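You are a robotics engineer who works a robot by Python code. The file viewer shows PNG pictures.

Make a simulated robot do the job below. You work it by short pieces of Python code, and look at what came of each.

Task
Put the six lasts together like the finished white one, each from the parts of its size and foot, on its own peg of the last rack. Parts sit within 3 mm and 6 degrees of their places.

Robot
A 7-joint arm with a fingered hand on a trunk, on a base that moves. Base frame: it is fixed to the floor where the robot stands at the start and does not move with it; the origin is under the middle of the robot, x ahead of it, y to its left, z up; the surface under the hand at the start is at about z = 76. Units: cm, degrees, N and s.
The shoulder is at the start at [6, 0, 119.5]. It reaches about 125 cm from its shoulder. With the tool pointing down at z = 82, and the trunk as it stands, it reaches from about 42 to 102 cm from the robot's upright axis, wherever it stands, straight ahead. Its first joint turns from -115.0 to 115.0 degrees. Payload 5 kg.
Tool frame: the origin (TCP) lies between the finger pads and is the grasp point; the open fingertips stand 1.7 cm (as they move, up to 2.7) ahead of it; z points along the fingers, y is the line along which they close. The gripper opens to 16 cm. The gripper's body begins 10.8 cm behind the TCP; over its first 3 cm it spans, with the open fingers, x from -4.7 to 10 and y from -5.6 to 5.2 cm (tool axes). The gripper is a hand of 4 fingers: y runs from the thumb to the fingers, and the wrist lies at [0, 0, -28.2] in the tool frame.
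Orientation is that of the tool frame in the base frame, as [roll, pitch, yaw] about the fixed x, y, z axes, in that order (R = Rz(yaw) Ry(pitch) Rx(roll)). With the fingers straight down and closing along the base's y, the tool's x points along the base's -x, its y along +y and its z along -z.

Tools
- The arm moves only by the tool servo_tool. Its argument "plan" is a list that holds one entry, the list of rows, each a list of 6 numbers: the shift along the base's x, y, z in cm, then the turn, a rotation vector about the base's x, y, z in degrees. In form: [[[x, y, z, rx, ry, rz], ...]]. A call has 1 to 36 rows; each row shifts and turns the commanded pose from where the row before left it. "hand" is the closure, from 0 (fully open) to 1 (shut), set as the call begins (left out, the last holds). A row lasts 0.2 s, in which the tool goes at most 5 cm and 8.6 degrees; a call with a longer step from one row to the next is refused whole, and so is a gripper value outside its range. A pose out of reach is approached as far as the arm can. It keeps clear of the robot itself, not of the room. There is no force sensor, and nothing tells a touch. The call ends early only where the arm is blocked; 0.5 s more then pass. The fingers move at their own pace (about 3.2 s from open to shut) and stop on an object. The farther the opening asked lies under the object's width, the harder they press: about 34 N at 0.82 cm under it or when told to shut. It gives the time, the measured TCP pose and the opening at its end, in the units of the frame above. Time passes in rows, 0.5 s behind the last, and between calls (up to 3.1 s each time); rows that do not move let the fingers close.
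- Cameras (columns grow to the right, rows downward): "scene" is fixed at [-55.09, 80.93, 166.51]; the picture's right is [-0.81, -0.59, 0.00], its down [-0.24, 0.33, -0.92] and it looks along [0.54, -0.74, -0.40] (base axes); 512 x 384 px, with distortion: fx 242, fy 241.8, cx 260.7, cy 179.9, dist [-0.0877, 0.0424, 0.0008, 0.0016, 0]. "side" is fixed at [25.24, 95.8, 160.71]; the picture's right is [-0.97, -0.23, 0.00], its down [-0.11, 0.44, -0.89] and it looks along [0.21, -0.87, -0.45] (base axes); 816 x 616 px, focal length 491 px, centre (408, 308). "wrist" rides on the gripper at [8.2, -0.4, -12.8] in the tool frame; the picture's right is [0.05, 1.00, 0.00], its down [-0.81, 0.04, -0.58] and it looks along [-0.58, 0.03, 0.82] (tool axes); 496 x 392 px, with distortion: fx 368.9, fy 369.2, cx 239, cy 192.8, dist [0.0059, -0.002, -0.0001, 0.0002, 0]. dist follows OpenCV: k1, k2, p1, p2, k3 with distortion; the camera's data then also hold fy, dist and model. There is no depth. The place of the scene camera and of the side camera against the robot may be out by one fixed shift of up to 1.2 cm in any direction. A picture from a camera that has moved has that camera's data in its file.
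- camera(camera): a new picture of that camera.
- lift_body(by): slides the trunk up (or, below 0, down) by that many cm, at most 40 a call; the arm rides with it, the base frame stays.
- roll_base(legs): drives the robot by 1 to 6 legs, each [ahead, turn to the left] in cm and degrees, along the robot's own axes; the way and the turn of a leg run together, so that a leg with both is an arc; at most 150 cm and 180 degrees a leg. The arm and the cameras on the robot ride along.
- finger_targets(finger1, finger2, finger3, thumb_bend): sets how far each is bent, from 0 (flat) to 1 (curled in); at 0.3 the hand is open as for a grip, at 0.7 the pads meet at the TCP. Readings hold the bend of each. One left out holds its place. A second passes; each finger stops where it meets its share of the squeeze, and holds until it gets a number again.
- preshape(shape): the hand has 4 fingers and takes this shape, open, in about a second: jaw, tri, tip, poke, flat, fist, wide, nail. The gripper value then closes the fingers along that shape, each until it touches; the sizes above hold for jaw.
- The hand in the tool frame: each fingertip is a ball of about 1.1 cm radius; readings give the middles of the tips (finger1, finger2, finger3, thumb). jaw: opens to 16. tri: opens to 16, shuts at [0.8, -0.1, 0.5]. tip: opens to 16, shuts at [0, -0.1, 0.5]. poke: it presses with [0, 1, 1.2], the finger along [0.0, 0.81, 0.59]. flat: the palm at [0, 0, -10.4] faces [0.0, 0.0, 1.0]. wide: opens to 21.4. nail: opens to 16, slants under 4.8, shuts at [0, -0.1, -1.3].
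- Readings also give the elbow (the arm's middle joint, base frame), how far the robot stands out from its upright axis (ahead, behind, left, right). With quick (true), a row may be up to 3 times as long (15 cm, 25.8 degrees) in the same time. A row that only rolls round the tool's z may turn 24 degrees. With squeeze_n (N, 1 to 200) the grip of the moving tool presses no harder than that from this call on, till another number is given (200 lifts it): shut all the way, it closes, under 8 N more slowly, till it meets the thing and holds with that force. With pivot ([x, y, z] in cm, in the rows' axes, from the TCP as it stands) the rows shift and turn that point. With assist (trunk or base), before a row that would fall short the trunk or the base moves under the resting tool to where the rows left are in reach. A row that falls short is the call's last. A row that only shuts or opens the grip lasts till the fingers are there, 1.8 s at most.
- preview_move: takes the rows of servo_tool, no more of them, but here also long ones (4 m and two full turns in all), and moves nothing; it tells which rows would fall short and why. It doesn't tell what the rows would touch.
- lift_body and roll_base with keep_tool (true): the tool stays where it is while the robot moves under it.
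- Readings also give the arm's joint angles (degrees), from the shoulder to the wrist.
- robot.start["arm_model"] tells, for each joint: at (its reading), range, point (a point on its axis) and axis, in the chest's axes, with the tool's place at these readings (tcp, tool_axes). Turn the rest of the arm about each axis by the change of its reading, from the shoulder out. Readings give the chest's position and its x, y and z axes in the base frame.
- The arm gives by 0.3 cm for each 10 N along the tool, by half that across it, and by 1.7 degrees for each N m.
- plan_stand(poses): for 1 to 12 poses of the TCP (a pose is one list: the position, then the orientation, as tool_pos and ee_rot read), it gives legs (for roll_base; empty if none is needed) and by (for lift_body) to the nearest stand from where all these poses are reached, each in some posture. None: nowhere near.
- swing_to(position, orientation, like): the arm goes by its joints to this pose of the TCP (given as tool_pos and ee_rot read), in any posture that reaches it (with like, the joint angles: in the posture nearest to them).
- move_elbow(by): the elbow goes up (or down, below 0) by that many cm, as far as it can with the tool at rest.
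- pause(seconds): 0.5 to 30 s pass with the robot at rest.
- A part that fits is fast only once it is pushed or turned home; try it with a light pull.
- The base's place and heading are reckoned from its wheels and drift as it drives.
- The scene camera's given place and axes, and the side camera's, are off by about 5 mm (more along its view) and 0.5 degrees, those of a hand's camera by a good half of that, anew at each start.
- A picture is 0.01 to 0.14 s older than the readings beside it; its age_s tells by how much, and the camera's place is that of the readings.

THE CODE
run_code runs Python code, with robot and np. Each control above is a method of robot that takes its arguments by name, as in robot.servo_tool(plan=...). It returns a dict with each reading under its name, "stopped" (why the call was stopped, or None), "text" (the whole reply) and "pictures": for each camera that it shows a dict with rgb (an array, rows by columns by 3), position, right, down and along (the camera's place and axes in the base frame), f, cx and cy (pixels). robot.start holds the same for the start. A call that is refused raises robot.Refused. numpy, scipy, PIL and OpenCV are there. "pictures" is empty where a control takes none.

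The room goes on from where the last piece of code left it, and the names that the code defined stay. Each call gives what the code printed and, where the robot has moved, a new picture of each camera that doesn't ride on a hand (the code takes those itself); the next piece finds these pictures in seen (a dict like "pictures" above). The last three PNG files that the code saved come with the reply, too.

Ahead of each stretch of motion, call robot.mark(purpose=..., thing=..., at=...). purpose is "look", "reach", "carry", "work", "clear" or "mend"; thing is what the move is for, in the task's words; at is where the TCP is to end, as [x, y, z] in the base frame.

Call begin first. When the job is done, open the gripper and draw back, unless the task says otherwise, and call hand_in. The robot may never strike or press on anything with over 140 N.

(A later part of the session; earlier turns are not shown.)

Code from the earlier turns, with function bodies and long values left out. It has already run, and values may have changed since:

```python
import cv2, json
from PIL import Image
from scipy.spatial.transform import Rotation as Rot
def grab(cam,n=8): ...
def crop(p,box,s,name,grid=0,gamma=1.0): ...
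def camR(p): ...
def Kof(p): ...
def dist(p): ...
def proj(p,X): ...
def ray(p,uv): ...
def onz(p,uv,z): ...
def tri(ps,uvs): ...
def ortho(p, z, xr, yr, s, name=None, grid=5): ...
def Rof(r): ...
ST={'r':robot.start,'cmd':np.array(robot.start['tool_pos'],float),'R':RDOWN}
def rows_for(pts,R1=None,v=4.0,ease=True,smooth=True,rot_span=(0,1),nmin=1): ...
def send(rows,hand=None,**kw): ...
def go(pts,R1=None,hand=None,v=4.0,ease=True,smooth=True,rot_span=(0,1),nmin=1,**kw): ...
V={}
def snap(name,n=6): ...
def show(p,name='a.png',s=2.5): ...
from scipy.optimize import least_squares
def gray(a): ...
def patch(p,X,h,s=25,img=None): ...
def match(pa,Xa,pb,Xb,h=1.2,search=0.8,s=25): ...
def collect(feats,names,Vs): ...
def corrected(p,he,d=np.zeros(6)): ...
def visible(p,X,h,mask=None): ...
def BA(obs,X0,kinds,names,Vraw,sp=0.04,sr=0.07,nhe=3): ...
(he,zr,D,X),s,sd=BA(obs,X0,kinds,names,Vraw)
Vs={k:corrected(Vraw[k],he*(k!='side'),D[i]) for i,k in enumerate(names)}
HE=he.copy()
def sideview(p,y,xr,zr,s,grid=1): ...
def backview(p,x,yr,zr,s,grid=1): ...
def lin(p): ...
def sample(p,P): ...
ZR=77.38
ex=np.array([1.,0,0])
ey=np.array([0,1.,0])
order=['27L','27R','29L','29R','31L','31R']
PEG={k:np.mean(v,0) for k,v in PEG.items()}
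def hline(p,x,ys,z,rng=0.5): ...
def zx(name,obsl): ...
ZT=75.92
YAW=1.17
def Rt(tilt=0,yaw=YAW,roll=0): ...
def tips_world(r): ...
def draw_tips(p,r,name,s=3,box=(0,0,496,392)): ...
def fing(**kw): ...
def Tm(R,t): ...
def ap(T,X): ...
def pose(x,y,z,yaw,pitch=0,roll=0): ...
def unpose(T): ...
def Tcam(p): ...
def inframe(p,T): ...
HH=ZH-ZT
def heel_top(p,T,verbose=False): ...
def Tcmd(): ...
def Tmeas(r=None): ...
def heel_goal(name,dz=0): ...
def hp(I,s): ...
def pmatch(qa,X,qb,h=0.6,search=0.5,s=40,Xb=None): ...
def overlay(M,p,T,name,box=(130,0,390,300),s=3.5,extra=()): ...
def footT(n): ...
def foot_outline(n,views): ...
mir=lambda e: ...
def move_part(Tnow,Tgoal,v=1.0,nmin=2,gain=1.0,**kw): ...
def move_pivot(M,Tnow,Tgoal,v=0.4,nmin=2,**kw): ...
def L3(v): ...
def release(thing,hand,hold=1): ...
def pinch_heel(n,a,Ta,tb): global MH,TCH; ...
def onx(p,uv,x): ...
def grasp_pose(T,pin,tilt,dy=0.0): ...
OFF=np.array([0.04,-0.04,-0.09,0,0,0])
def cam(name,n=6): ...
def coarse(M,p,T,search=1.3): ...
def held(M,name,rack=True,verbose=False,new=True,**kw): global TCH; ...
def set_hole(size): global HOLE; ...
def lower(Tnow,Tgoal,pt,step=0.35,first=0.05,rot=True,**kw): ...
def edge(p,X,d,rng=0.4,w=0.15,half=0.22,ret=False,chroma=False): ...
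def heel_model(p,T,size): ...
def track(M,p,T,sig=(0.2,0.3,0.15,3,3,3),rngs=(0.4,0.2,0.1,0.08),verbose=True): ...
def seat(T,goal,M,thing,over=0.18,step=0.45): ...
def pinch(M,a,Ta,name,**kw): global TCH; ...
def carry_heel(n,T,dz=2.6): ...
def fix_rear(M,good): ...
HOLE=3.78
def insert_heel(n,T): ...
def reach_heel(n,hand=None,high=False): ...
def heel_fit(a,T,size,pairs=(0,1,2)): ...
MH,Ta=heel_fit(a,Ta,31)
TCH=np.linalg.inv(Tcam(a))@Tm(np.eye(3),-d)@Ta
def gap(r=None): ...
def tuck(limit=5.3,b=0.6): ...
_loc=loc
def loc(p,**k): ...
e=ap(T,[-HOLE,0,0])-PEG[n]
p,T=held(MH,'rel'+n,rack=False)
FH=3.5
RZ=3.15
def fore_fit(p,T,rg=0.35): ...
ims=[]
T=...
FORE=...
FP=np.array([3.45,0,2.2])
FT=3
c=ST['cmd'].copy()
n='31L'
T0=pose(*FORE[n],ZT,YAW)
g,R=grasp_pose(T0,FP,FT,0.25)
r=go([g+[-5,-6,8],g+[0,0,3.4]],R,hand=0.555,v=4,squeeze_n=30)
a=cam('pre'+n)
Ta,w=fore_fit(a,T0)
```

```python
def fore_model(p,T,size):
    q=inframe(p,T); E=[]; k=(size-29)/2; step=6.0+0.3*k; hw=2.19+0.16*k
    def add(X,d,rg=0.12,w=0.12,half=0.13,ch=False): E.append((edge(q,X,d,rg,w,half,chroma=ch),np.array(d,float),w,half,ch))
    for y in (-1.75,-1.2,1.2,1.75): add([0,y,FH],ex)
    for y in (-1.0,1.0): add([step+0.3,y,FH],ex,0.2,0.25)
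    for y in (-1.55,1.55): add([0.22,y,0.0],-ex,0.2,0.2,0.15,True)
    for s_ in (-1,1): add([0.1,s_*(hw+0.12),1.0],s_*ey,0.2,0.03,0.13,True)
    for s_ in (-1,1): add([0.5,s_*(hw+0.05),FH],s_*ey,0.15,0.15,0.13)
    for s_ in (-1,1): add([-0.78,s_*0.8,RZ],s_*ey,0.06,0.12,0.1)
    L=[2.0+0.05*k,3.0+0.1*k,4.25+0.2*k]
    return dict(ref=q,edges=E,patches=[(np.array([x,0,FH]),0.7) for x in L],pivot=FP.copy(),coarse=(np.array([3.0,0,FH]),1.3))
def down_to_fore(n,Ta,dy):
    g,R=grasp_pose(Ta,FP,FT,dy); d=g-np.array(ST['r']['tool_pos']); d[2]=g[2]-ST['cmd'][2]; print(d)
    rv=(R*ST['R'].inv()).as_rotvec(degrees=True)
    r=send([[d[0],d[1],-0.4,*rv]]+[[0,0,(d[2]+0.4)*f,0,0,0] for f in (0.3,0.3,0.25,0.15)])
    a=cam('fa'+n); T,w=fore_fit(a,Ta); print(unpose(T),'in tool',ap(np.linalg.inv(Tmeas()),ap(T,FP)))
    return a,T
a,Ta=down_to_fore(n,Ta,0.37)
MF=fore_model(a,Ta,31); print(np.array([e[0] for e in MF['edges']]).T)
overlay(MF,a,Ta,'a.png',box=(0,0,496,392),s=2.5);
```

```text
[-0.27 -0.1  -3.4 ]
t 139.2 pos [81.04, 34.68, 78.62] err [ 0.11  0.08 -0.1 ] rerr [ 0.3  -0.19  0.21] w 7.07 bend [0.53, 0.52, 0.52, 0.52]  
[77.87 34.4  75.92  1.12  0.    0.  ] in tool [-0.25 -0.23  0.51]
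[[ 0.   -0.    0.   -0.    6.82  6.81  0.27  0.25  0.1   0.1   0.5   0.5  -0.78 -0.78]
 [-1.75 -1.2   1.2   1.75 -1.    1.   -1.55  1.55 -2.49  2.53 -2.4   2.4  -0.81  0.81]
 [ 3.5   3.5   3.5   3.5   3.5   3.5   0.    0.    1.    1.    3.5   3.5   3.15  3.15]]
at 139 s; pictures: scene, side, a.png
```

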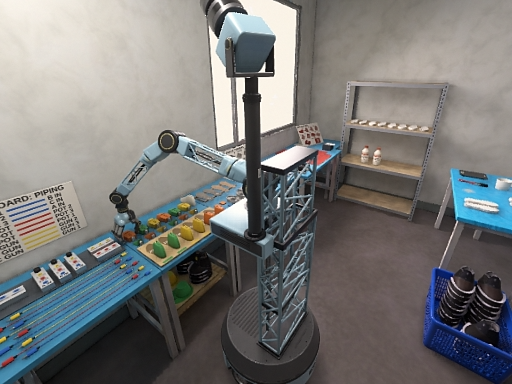

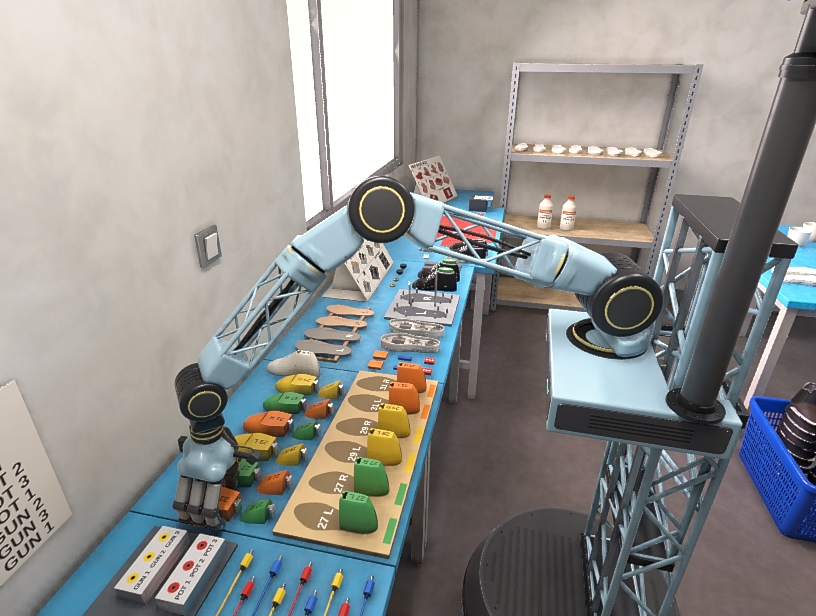

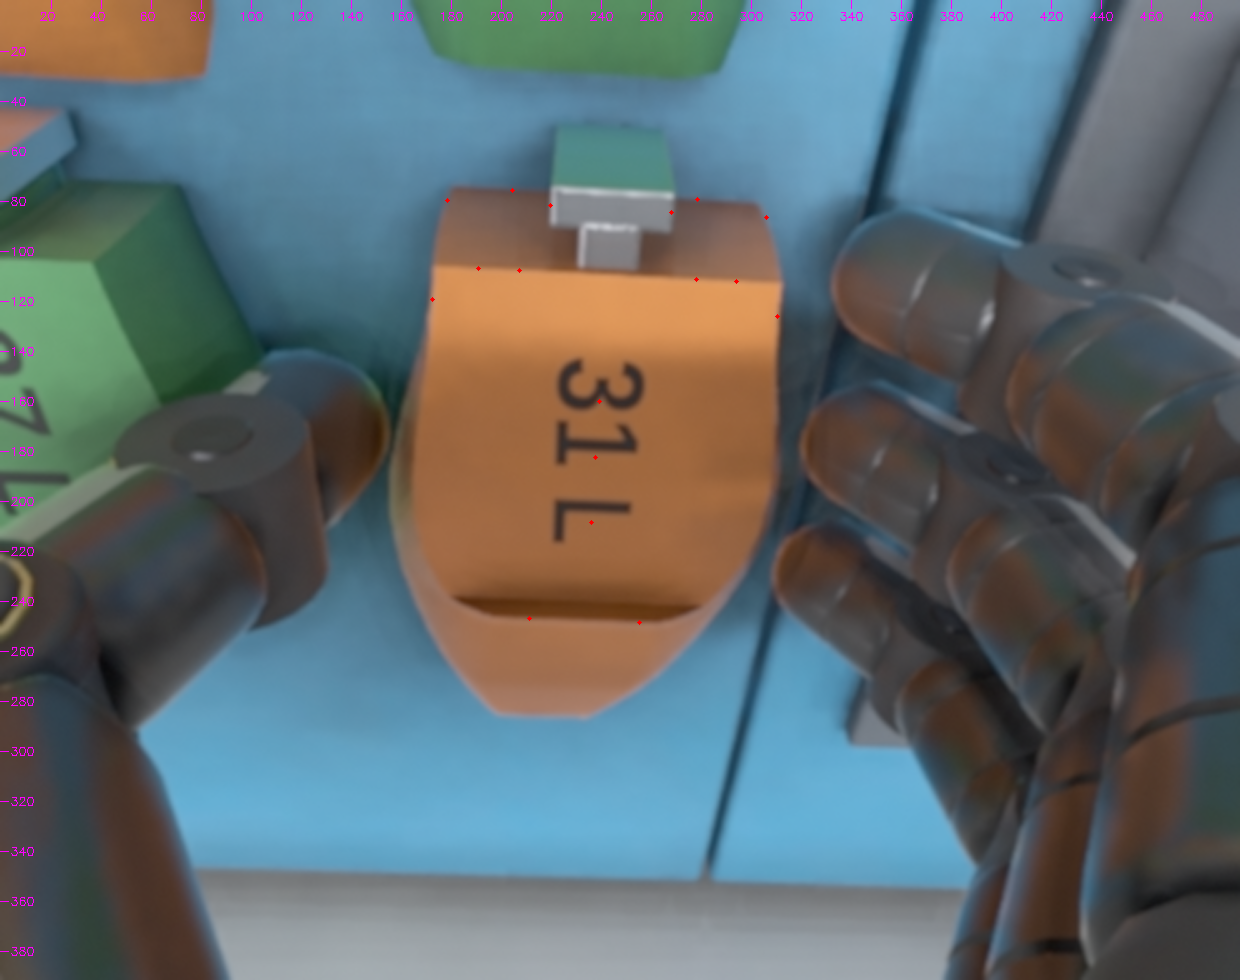

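```python
ks=[k for k in Vs if 'tool' in Vs[k] and k in V]
A=[np.linalg.inv(Tmeas(Vs[k]['tool']))@Tcam(corrected(V[k],HE)) for k in ks]
t=np.array([x[:3,3] for x in A]); print(len(ks),t.mean(0),t.std(0),np.median(t,0))
TTC=Tm(Rot.from_matrix(np.array([x[:3,:3] for x in A])).mean(),np.median(t,0))
print('rot sd',np.std([(Rot.from_matrix(x[:3,:3])*Rot.from_matrix(TTC[:3,:3]).inv()).as_rotvec(degrees=True) for x in A],0))
rows=[]
for k in ['h0c','h0d','h0e','h0f','h0h','h0j','c31L','a31L2','b31L3','c31L2','a31L3','b31L5','c31L3','d31L','c27R','d27R','c029R','c29R','c27L','c31R']:
    L=Tcam(Vs[k]); C=Tm(V[k]['Rcmd'],V[k]['cmd'])@TTC; M_=Tcam(corrected(V[k],HE)); M2=Tmeas(Vs[k]['tool'])@TTC
    f=lambda X: ap(L,[0,0,15])-ap(X,[0,0,15])
    rows.append(np.r_[f(C),f(M_),f(M2)]); print(k,rows[-1])
rows=np.array(rows); print(rows.mean(0),rows.std(0))
def intool(p,T,X): return ap(TTC@np.linalg.inv(Tcam(p))@T,X)
print('pinch point in tool',intool(a,Ta,FP),'rear edge',intool(a,Ta,[0,0,2.0]))
```

```text
57 [  8.17  -0.48 -12.77] [0.1  0.07 0.08] [  8.14  -0.47 -12.76]
rot sd [0.08 0.07 0.07]
h0c [ 0.12 -0.21  0.1   0.    0.    0.   -0.   -0.04 -0.05]
h0d [ 0.13 -0.12 -0.06 -0.03 -0.13 -0.14 -0.04 -0.02  0.04]
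h0e [ 0.22 -0.12  0.02 -0.02 -0.06 -0.15 -0.1  -0.03 -0.11]
h0f [ 0.16 -0.11 -0.09 -0.01 -0.06  0.15  0.04 -0.14  0.05]
h0h [ 0.13 -0.2  -0.15  0.05 -0.09 -0.21 -0.05 -0.14 -0.05]
h0j [ 0.12 -0.1  -0.    0.09 -0.05 -0.06  0.04 -0.01  0.06]
c31L [-0.02  0.    0.13  0.02  0.06 -0.07  0.02  0.07 -0.06]
a31L2 [ 0.15 -0.12 -0.08  0.    0.    0.    0.06  0.05 -0.07]
b31L3 [ 0.23 -0.01 -0.08  0.12  0.1  -0.15 -0.01  0.04 -0.08]
c31L2 [ 0.07 -0.19 -0.12  0.07 -0.03 -0.12 -0.12 -0.06 -0.07]
a31L3 [ 0.2  -0.17 -0.09  0.04 -0.04 -0.09  0.08 -0.07 -0.1 ]
b31L5 [ 0.18 -0.11 -0.08 -0.04  0.03 -0.16  0.06 -0.03  0.01]
c31L3 [ 0.15 -0.01 -0.2   0.09 -0.06 -0.12 -0.02 -0.01  0.01]
d31L [ 0.16 -0.1  -0.17  0.08 -0.1  -0.05  0.15 -0.08  0.05]
c27R [ 0.09 -0.08 -0.17 -0.   -0.09  0.04 -0.13  0.16 -0.12]
d27R [ 0.06 -0.13 -0.12  0.04  0.08  0.02 -0.03  0.   -0.13]
c029R [-0.06 -0.21 -0.05 -0.01  0.04 -0.18  0.15  0.03 -0.04]
c29R [ 0.05 -0.22 -0.19  0.14 -0.08 -0.05 -0.06  0.01 -0.01]
c27L [ 0.15  0.08 -0.17  0.04 -0.08 -0.18  0.07 -0.07 -0.12]
c31R [ 0.08 -0.16 -0.09  0.02 -0.1  -0.07 -0.01 -0.08 -0.13]
[ 0.12 -0.11 -0.08  0.03 -0.03 -0.08  0.01 -0.02 -0.05] [0.07 0.08 0.09 0.05 0.06 0.09 0.08 0.07 0.06]
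pinch point in tool [-0.18 -0.14  0.53] rear edge [ 3.28 -0.12  0.53]
at 139 s; pictures: none, as the robot has not moved
```

```python
def close_on(M,a,Ta,name,pt,want,rows=9,**kw):
    """small centring shift in the first row, then the fingers close"""
    global TCH
    e=intool(a,Ta,pt)-np.array(want); d=ST['R'].apply([e[0],e[1],0]); d[2]=0; d=np.clip(d,-0.35,0.35); print('centre',d)
    r=send([[*d,0,0,0]]+[[0]*6]*rows,hand=1.0,**kw); print(r['fingertips'])
    TCH=np.linalg.inv(Tcam(a))@Tm(np.eye(3),-d)@Ta
    return held(M,name,rack=False,sig=(0.15,0.2,0.1,1.5,1.5,1.5))
p,T=close_on(MF,a,Ta,'fb'+n,[0,0,2.0],[3.5,-0.15,0])
robot.mark(purpose='carry',thing='forepart 31 L',at=[58.4,-5.9,80.2])
r=go([ST['cmd']+[0,0,0.8]],v=0.5); print(r['fingertips'])
p,T=held(MF,'fb2'+n,rack=False,verbose=True,sig=(0.15,0.2,0.1,1.5,1.5,1.5))
overlay(MF,p,T,'a.png',box=(0,0,496,392),s=2.5);
```

```text
centre [0.22 0.03 0.  ]
t 141.3 pos [81.08, 34.7, 78.56] err [-0.07  0.07 -0.16] rerr [ 0.31 -0.29  0.21] w 5.76 bend [0.59, 0.56, 0.56, 0.54]  
[[3.0, 3.32, 0.6], [0.04, 3.89, 0.61], [-3.02, 3.75, 0.65], [-0.01, -4.29, 0.35]]
part [77.8  34.36 75.86  1.37  0.29 -0.44] in-hand change [0.11 0.01 0.01] [ 0.26  0.35 -0.47]
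t 142.3 pos [81.03, 34.51, 79.45] err [-0.12 -0.12 -0.07] rerr [ 0.3  -0.09  0.31] w 5.7 bend [0.59, 0.56, 0.57, 0.54]  
[[3.0, 3.32, 0.6], [0.04, 3.89, 0.61], [-3.04, 3.65, 0.57], [-0.01, -4.29, 0.35]]
track delta [-0.   -0.    0.   -0.03  0.03 -0.01] sd [0.02 0.01 0.02 0.28 0.14 0.12] npatch 3 res [-0.3  0.4 -0.3  0.1 -0.2  0.7 -0.4  0.3  0.3  0.6  0.2  0.6  0.4 -0.5 -0.2 -1.2  0.7  0.3  0.4  0.3]
part [77.57 34.22 76.78  1.53  2.54 -1.23] in-hand change [-0.01  0.01 -0.01] [ 0.09  2.03 -0.75]
at 142 s; pictures: scene, side, a.png
```

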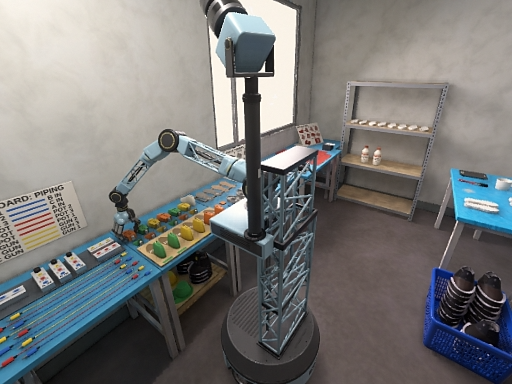

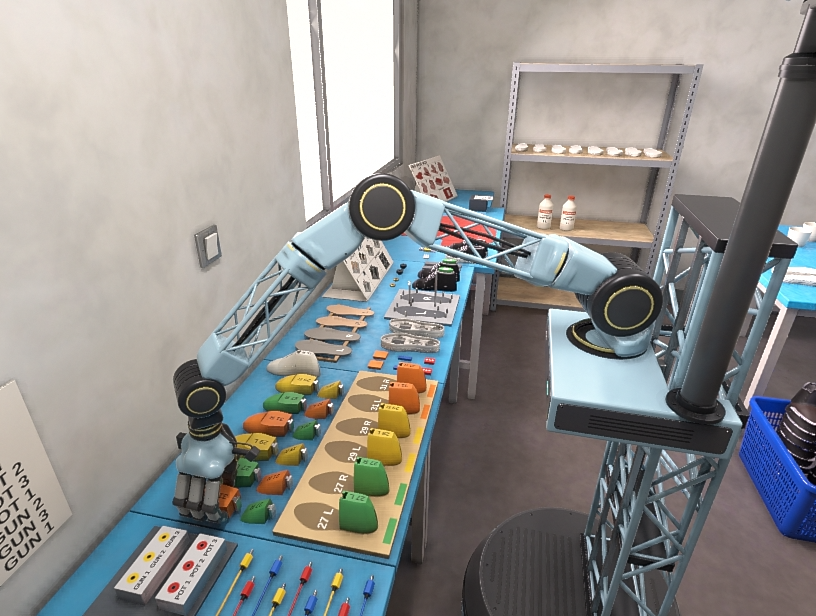

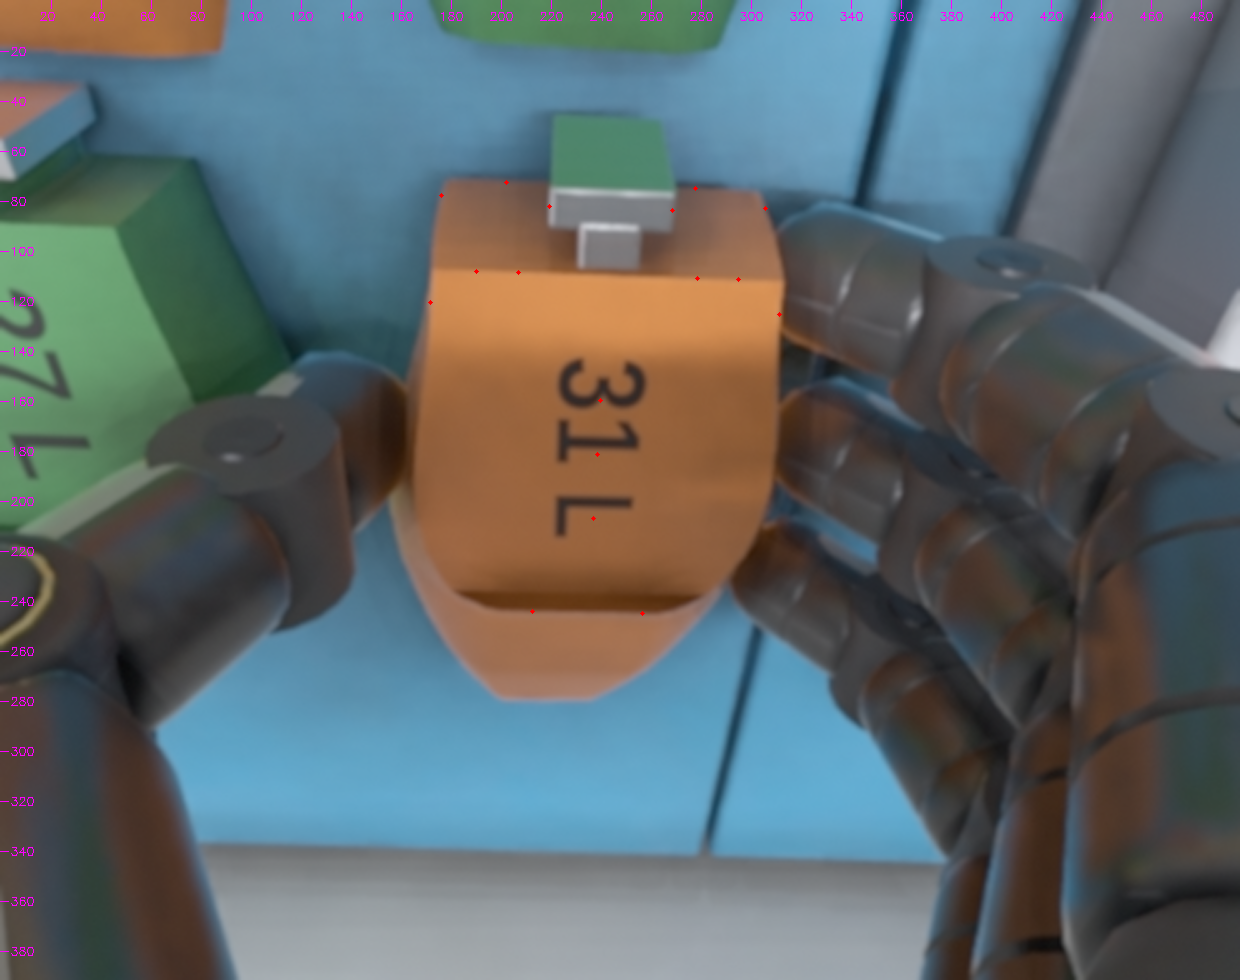

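```python
SG=(0.15,0.2,0.1,1.5,1.5,1.5)
r=go([ST['cmd']+[0,0,1.5]],v=0.5); print(r['fingertips'])
p,T=held(MF,'fb3'+n,rack=False,sig=SG)
```

```text
t 143.4 pos [81.34, 34.77, 81.09] err [0.19 0.14 0.07] rerr [ 0.3  -0.09  0.31] w 5.7 bend [0.59, 0.56, 0.57, 0.54]  
[[3.0, 3.32, 0.6], [0.04, 3.89, 0.61], [-3.04, 3.65, 0.57], [-0.01, -4.29, 0.35]]
part [77.96 34.4  78.42  1.45  2.64 -1.13] in-hand change [-0.  0.  0.] [ 0.03  0.16 -0.01]
at 143 s; pictures: scene, side
```

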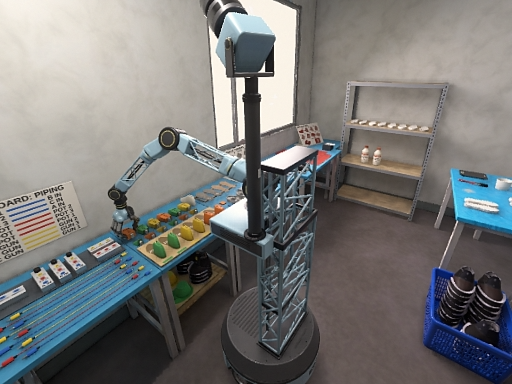

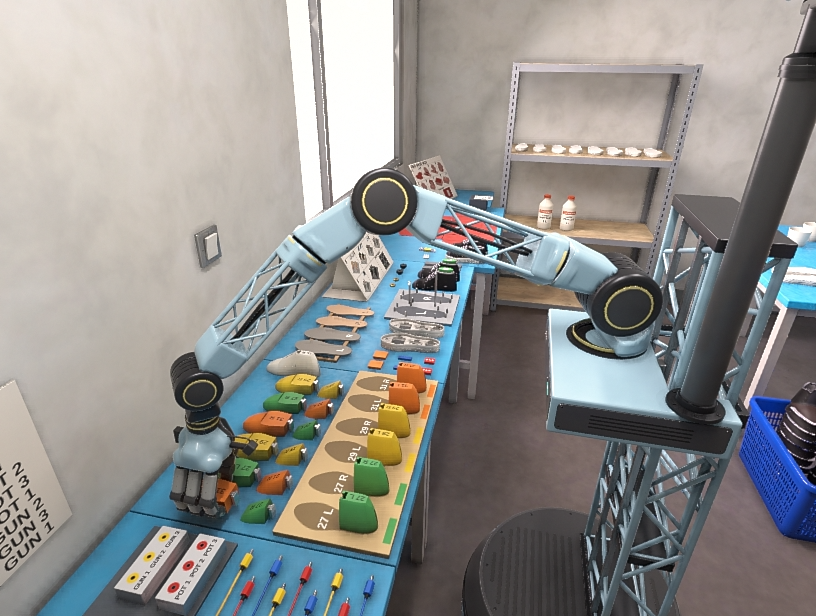

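```python
HP={m:footT(m)@pose({27:3.92,29:3.8,31:3.7}[int(m[:2])],0,0,0) for m in order}
def slot_fit(p,T,verbose=False):
    """heel's x, y from the slot's back wall and side walls (the lips may be hidden)"""
    for it in range(3):
        q=inframe(p,T); rg=0.22 if it==0 else 0.08
        b=[edge(q,[-1.12,y,HH],ex,rg,0.08,0.12)[0] for y in (0.65,-0.65)]
        sl=edge(q,[-0.95,0.825,HH],ey,rg,0.05,0.12)[1]; sr=edge(q,[-0.95,-0.825,HH],ey,rg,0.05,0.12)[1]
        T=T@pose(np.mean(b)+1.12,(sl+sr)/2,0,0)
    if verbose: print('slot',b,sl,sr)
    return T
def carry_part(n,T,dz,thing,pts=None,v=3.6):
    G=HP[n]@pose(0,0,dz,0)@np.linalg.inv(T)@Tcmd(); c=ST['cmd'].copy(); g=G[:3,3]
    robot.mark(purpose='carry',thing=thing,at=L3(g-[0,0,dz]))
    u=(g-c)*[1,1,0]; u/=np.linalg.norm(u)
    r=go([np.array([c[0],c[1],max(c[2]+1.5,84.0)]),np.r_[(c+4*u)[:2],g[2]-0.3],g+[4.5,0,1.3]-u*1.0,g+[0.3,0,0.8],g],Rot.from_matrix(G[:3,:3]),v=v,rot_span=(0.15,0.8)); print(r['fingertips'])
    return r
r=carry_part(n,T,HH+0.5,'forepart 31 L')
p,T=held(MF,'fc'+n,sig=SG)
TH=slot_fit(p,HP[n],True); print('heel',unpose(TH),'map',unpose(HP[n])); print('rel',unpose(np.linalg.inv(TH)@T))
SL=[[-1.12,.825,HH],[-1.12,-.825,HH],[-.47,.825,HH],[-.47,-.825,HH],[0,1.1,HH],[0,-1.1,HH]]
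overlay(MF,p,T,'a.png',box=(0,0,496,392),s=2.5,extra=ap(TH,SL)); overlay(MF,p,T,'b.png',box=(170,0,320,120),s=8,extra=ap(TH,SL));
```

```text
t 147.4 pos [58.24, -5.67, 88.33] err [0.15 0.04 0.03] rerr [0.05 0.14 0.19] w 5.65 bend [0.59, 0.56, 0.57, 0.54]  
[[3.0, 3.32, 0.6], [0.04, 3.89, 0.61], [-3.04, 3.65, 0.57], [-0.01, -4.29, 0.35]]
loc 23 [-0.   -0.04 -0.03  0.    0.   -0.  ] rms px 0.31
part [55.01 -6.   85.57  1.22  0.93 -0.4 ] in-hand change [ 0.   -0.01  0.01] [ 0.12  0.67 -0.18]
slot [np.float64(-1.0664150867894107), np.float64(-1.1527610591441728)] 0.733431219190183 -0.8368347369093246
heel [55.25 -5.99 77.38  1.17  0.    0.  ] map [55.02 -5.86 77.38  1.17  0.    0.  ]
rel [-0.24 -0.01  8.19  0.05  0.93 -0.4 ]
at 147 s; pictures: scene, side, a.png, b.png
```

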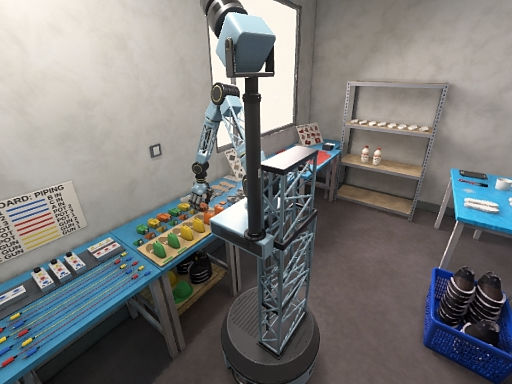

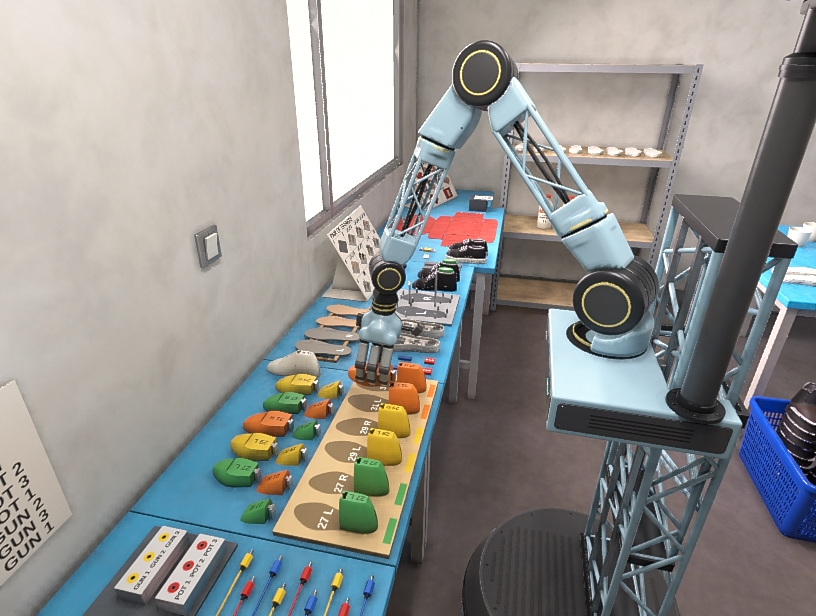

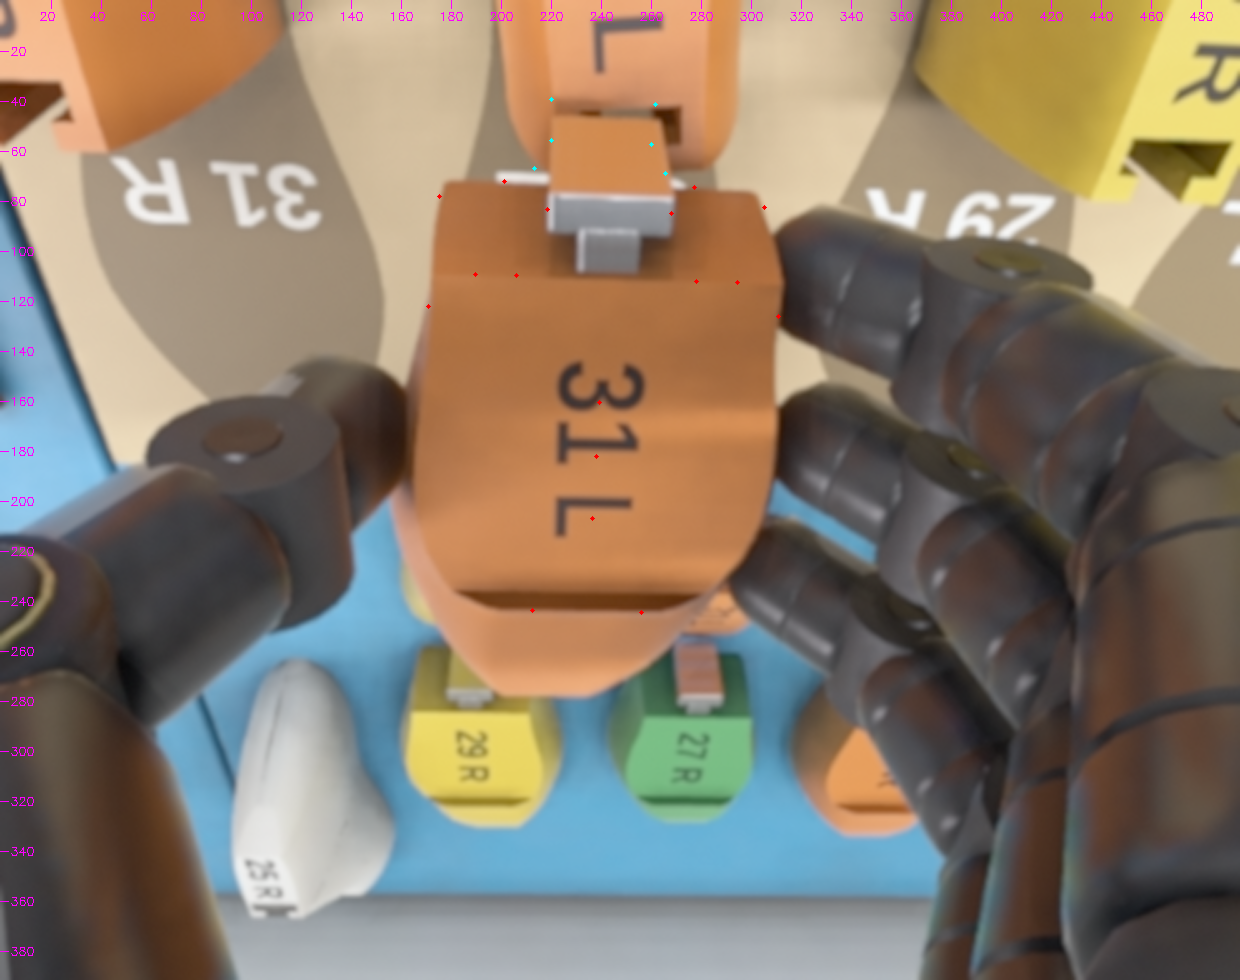

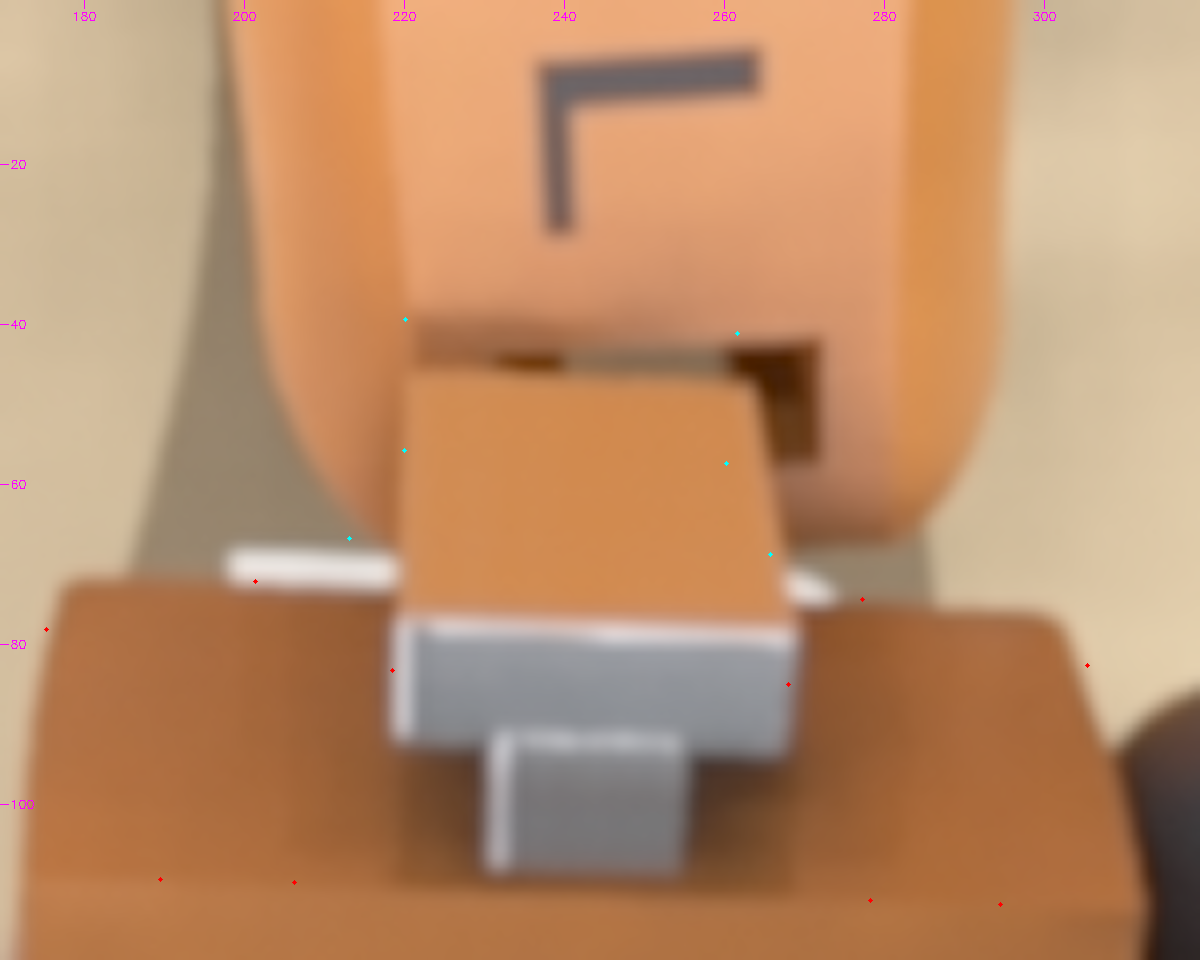

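```python
ims=[]
for k in ['rel31L','c029R','c031R','fc31L']:
    q=Vs[k] if k!='rel31L' else loc(Vs[k])
    ims.append(ortho(inframe(q,HP['31L']),HH,(-6,1.5),(-2.2,2.2),80,grid=1))
Image.fromarray(np.hstack(ims)).save('a.png')
ims=[ortho(inframe(p,HP[m]),HH,(-3,1.0),(-2.2,2.2),105,grid=1) for m in ['29R','31L','31R']]
Image.fromarray(np.hstack(ims)).save('b.png')
Sx=corrected(grab('side',8),np.zeros(3),D[-1])
ortho(Sx,ZR+HH,(46,58),(-20,36),25,'c.png',grid=0);
```

```text
loc 52 [ 0.05 -0.05  0.04  0.03  0.01  0.04] rms px 0.21
at 147 s; pictures: a.png, b.png, c.png
```

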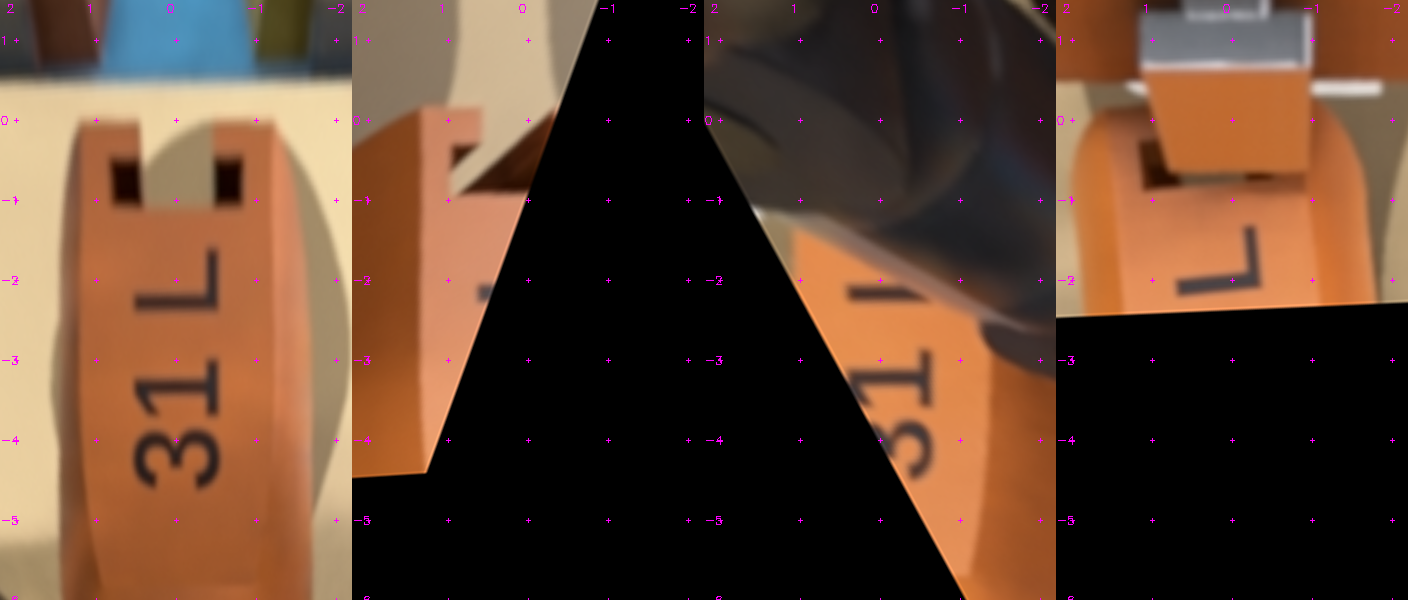

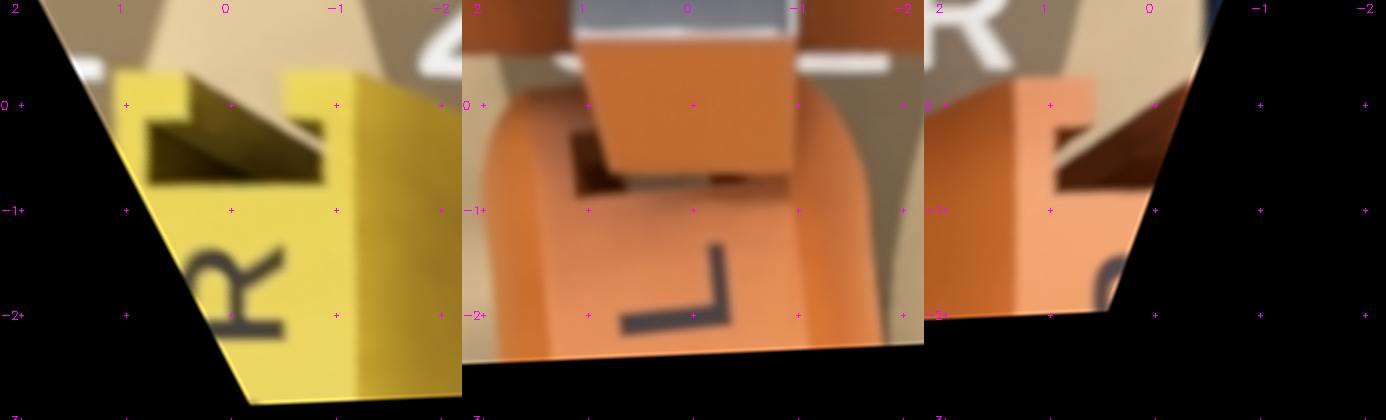

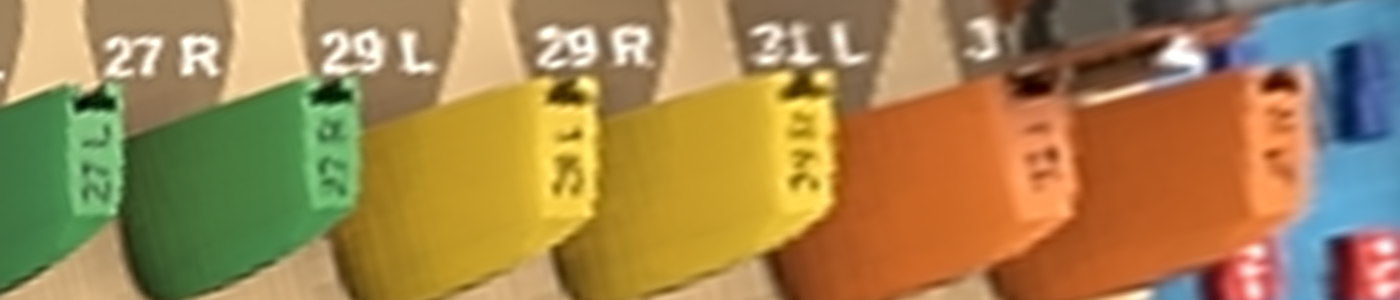

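```python
HH=7.51
HP={m:footT(m)@pose({27:4.15,29:4.04,31:3.93}[int(m[:2])],0,0,0) for m in order}
HT={}
for m in order:
    q=loc(Vs['rel'+m],verbose=False); M,Tq=heel_fit(q,heel_top(q,HP[m]),int(m[:2]))
    qq=M['ref']; hw={27:1.12,29:1.17,31:1.22}[int(m[:2])]
    E=[(e[0],e[1],0.06,0.12,False) for e in M['edges'][:4]]
    for x in(-0.95,-0.65):
        for s_ in(-1,1): E.append((edge(qq,[x,s_*0.84,HH],ey,0.06,0.05,0.12),ey,0.05,0.12,False))
    for s_ in(-1,1): E.append((edge(qq,[0,s_*0.8,HH],ex,0.1,0.1,0.12),ex,0.1,0.12,False))
    HT[m]=dict(ref=qq,edges=E,T=Tq); print('   ',m,unpose(np.linalg.inv(HP[m])@Tq),np.array([e[0][:2] for e in E]).T.round(2).tolist())
def hull_mask(p,T,boxes,grow=3):
    m=np.zeros((392,496),np.uint8)
    for (x0,x1),(y0,y1),(z0,z1) in boxes:
        uv=proj(p,ap(T,[[x,y,z] for x in(x0,x1) for y in(y0,y1) for z in(z0,z1)]))
        cv2.fillConvexPoly(m,cv2.convexHull(np.round(uv).astype(np.int32)),1)
    return cv2.dilate(m,np.ones((2*grow+1,)*2,np.uint8))
FBOX=[((-1.05,0),(-0.8,0.8),(0.5,3.15)),((0.1,8),(-2.6,2.6),(0,3.5))]
def heel_ecc(m,p,T,mask,s=50,name=None,yaws=(0,),xr=(-4.8,0.25)):
    """x, y, yaw of heel m from its top face; the see-through middle of the slot is left out"""
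    ref=HT[m]['ref']; xs=np.arange(xr[0],xr[1],1/s); ys=np.arange(-1.02,1.021,1/s); Y,X=np.meshgrid(ys,xs); P=np.stack([X,Y,0*X+HH],-1)
    f=lambda I,w: (lambda L: L-cv2.GaussianBlur(L*w,(0,0),0.22*s)/(cv2.GaussianBlur(w,(0,0),0.22*s)+1e-6))(np.sqrt(np.clip(I.sum(-1),0,None)).astype(np.float32))
    keep=~((X>-1.2)&(np.abs(Y)<0.56))&(X<-0.15)
    A=sample(ref,P); best=None
    def res(x,w):
        B=sample(inframe(p,T@pose(-1,0,0,0)@pose(x[0],x[1],0,x[2])@pose(1,0,0,0)),P); a=f(A,w);b=f(B,w); k=w>0
        a=a[k]/np.linalg.norm(a[k]); b=b[k]/(np.linalg.norm(b[k])+1e-9); return a-b
    def vis(x):
        uv=proj(inframe(p,T@pose(-1,0,0,0)@pose(x[0],x[1],0,x[2])@pose(1,0,0,0)),P); ok=(uv[...,0]>2)&(uv[...,0]<493)&(uv[...,1]>2)&(uv[...,1]<389)
        ok[ok]=mask[uv[ok][:,1].astype(int),uv[ok][:,0].astype(int)]==0; return (ok&keep).astype(np.float32)
    C=[(np.sum(res(x,vis(x))**2),x) for x in [np.array([dx,dy+3*np.radians(yw),yw]) for yw in yaws for dx in(-0.2,-0.1,0,0.1,0.2) for dy in(-0.2,-0.1,0,0.1,0.2)]]
    x=min(C,key=lambda c:c[0])[1]
    for it in range(2):
        w=vis(x); sl=least_squares(lambda z:res(z/[1,1,0.03],w),x*[1,1,0.03],diff_step=None,x_scale=0.05,jac='3-point',method='trf',max_nfev=15) if False else None
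        for k in range(8):
            r0=res(x,w); J=np.stack([(res(x+d,w)-res(x-d,w))/2 for d in np.diag([0.01,0.01,0.3])],1); x=x-np.linalg.lstsq(J,r0,rcond=None)[0]*[0.01,0.01,0.3]
    Tn=T@pose(-1,0,0,0)@pose(x[0],x[1],0,x[2])@pose(1,0,0,0); ncc=1-np.sum(res(x,w)**2)/2
    print('heel',m,'vs nominal',unpose(np.linalg.inv(HP[m])@Tn)[[0,1,3]],'ncc %.2f'%ncc,'area %.1f'%(w.sum()/s/s))
    if name:
        g=lambda I:(np.clip(I,0,1)**(1/2.2)*255).astype(np.uint8)[::-1,::-1]
        Image.fromarray(cv2.resize(np.hstack([g(A),g(sample(inframe(p,Tn),P)*(0.4+0.6*w[...,None]))]),None,fx=3,fy=3)).save(name)
    return Tn
TH=heel_ecc(n,p,HP[n],hull_mask(p,T,FBOX),name='a.png',yaws=(0,3,5.5))
print('rel',unpose(np.linalg.inv(TH)@T))
overlay(MF,p,T,'b.png',box=(170,0,320,120),s=8,extra=ap(TH,[[-1.12,.84,HH],[-1.12,-.84,HH],[-.47,.84,HH],[-.47,-.84,HH],[0,1.1,HH]]));
```

```text
heel [54.72 32.1  77.38  0.72  0.    0.  ] [[-5.47 -6.18 -6.77 -7.2  -7.51 -7.18 -6.77 -6.18 -5.47]
 [-1.79 -1.51 -1.14 -0.71  0.    0.69  1.14  1.51  1.8 ]]
    27L [-0.02 -0.07  0.   -0.45  0.    0.  ] [[-1.13, -1.12, -0.47, -0.47, -0.95, -0.95, -0.65, -0.65, -0.03, -0.03], [0.66, -0.66, 0.66, -0.66, -0.83, 0.84, -0.85, 0.83, -0.8, 0.8]]
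heel [55.14 22.61 77.38  1.56  0.    0.  ] [[-5.48 -6.21 -6.83 -7.3  -7.6  -7.28 -6.81 -6.22 -5.49]
 [-1.84 -1.56 -1.21 -0.77  0.    0.75  1.2   1.58  1.84]]
    27R [ 0.27 -0.03  0.    0.39  0.    0.  ] [[-1.13, -1.13, -0.46, -0.46, -0.95, -0.95, -0.65, -0.65, -0.01, -0.02], [0.66, -0.66, 0.66, -0.66, -0.85, 0.85, -0.85, 0.86, -0.8, 0.8]]
heel [54.97 13.18 77.38  1.4   0.    0.  ] [[-5.9  -6.61 -7.22 -7.67 -7.96 -7.64 -7.2  -6.61 -5.91]
 [-1.89 -1.6  -1.24 -0.77  0.    0.75  1.22  1.6   1.92]]
    29L [-0.02  0.04  0.    0.23  0.    0.  ] [[-1.11, -1.13, -0.47, -0.47, -0.95, -0.95, -0.65, -0.65, 0.02, 0.01], [0.66, -0.66, 0.66, -0.66, -0.85, 0.85, -0.85, 0.86, -0.8, 0.8]]
heel [55.26  3.76 77.38  1.59  0.    0.  ] [[-5.89 -6.61 -7.22 -7.68 -7.99 -7.68 -7.2  -6.61 -5.89]
 [-1.85 -1.59 -1.24 -0.78  0.    0.77  1.22  1.6   1.86]]
    29R [0.11 0.12 0.   0.42 0.   0.  ] [[-1.12, -1.13, -0.46, -0.48, -0.95, -0.95, -0.65, -0.65, -0.01, -0.0], [0.66, -0.66, 0.66, -0.66, -0.86, 0.85, -0.86, 0.86, -0.8, 0.8]]
heel [55.3  -5.84 77.38  1.65  0.    0.  ] [[-6.34 -7.05 -7.64 -8.1  -8.39 -8.1  -7.65 -7.04 -6.34]
 [-2.   -1.7  -1.31 -0.81  0.    0.81  1.31  1.69  2.01]]
    31L [0.05 0.01 0.   0.48 0.   0.  ] [[-1.11, -1.13, -0.47, -0.46, -0.95, -0.95, -0.65, -0.65, 0.0, 0.0], [0.66, -0.66, 0.66, -0.66, -0.85, 0.85, -0.86, 0.86, -0.8, 0.8]]
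heel [ 55.49 -15.38  77.38   1.98   0.     0.  ] [[-6.33 -7.04 -7.63 -8.07 -8.34 -8.06 -7.63 -7.03 -6.33]
 [-1.98 -1.68 -1.29 -0.79  0.    0.79  1.29  1.67  2.  ]]
    31R [0.04 0.   0.   0.81 0.   0.  ] [[-1.12, -1.13, -0.47, -0.46, -0.95, -0.95, -0.65, -0.65, -0.01, 0.05], [0.66, -0.66, 0.66, -0.66, -0.85, 0.84, -0.85, 0.86, -0.8, 0.8]]
heel 31L vs nominal [0.1  0.39 5.37] ncc 0.94 area 3.2
rel [-0.38 -0.49  8.19 -5.32  0.93 -0.4 ]
at 147 s; pictures: a.png, b.png
```

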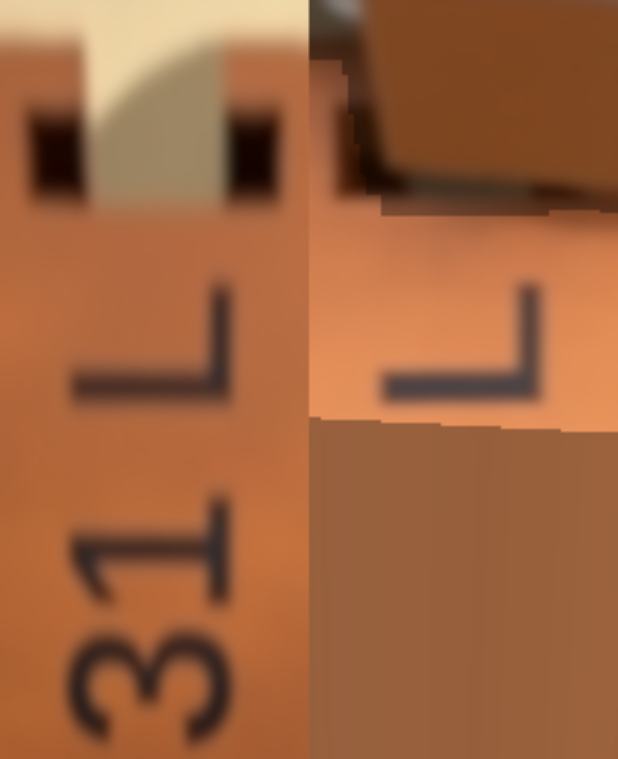

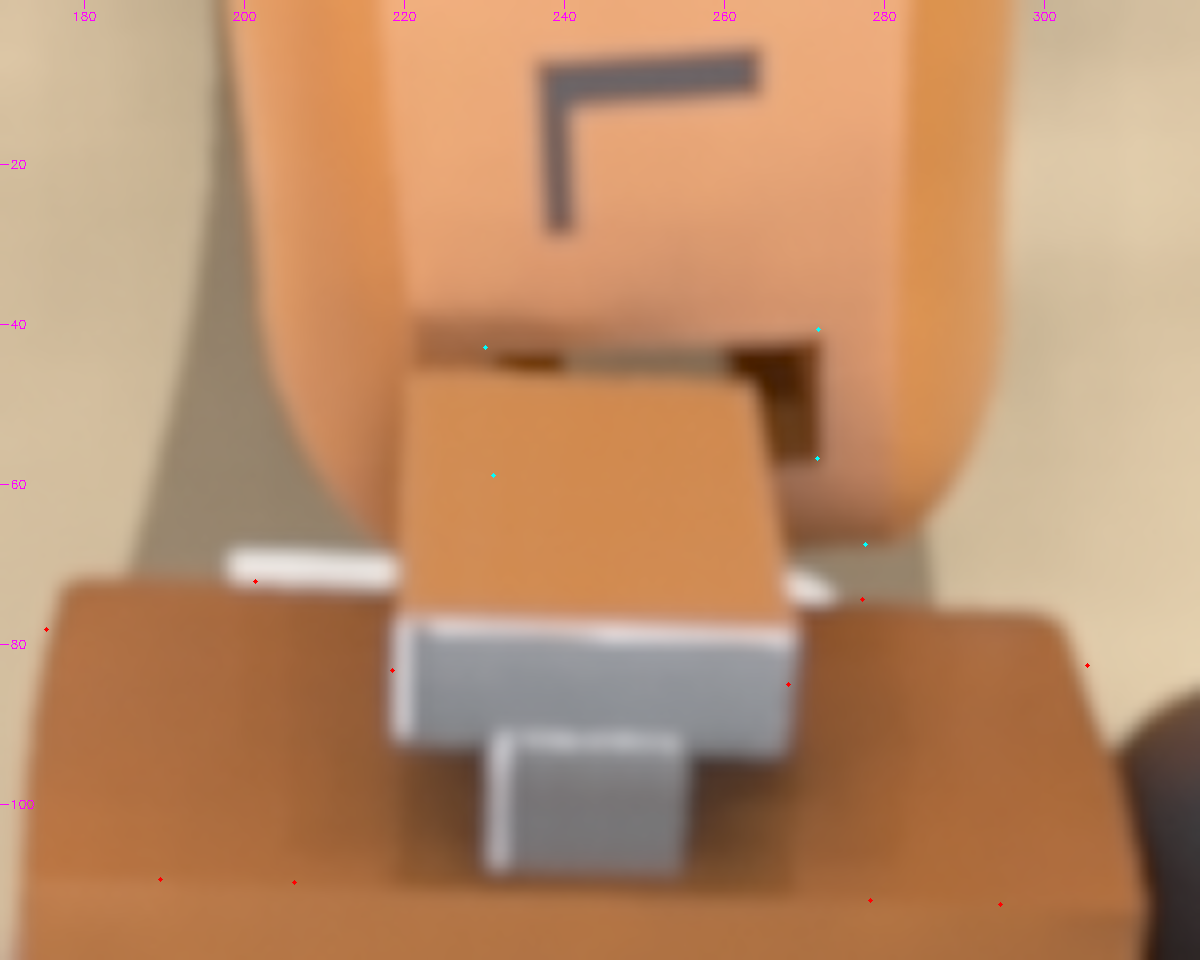

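```python
def rel_view(M,name,boxes,TH0,show_=True):
    p,T=held(M,name,sig=SG)
    TH=heel_ecc(n,p,TH0,hull_mask(p,T,boxes)); e=unpose(np.linalg.inv(TH)@T); print('rel',e,'fit',M['fit'])
    if show_:
        u=proj(p,ap(TH,[-0.8,0,HH])); y0=int(np.clip(u[1]-55,0,392-130)); x0=int(u[0]-75)
        overlay(M,p,T,'b.png',box=(x0,y0,x0+150,y0+130),s=8,extra=ap(TH,[[-1.12,.84,HH],[-1.12,-.84,HH],[-.47,.84,HH],[-.47,-.84,HH],[0,1.1,HH],[0,-1.1,HH]]))
    return p,T,TH,e
r=move_part(T,TH@pose(0.02,0,HH+0.1,0),v=0.5)
p,T,TH,e=rel_view(MF,'fd'+n,FBOX,TH)
```

```text
t 148.4 pos [58.47, -5.02, 87.76] err [ 0.12 -0.11 -0.02] rerr [ 0.26 -0.1   0.34] w 5.65 bend [0.59, 0.56, 0.57, 0.54]  
loc 21 [-0.02 -0.1  -0.03  0.02  0.06 -0.02] rms px 0.24
part [55.21 -5.53 84.97  6.64  0.15  0.14] in-hand change [-0.  0.  0.] [0.02 0.27 0.05]
heel 31L vs nominal [0.06 0.42 6.29] ncc 0.95 area 2.8
rel [-0.09 -0.08  7.59 -0.82  0.15  0.14] fit (3, 0.5936510335454412)
at 148 s; pictures: scene, side, b.png
```

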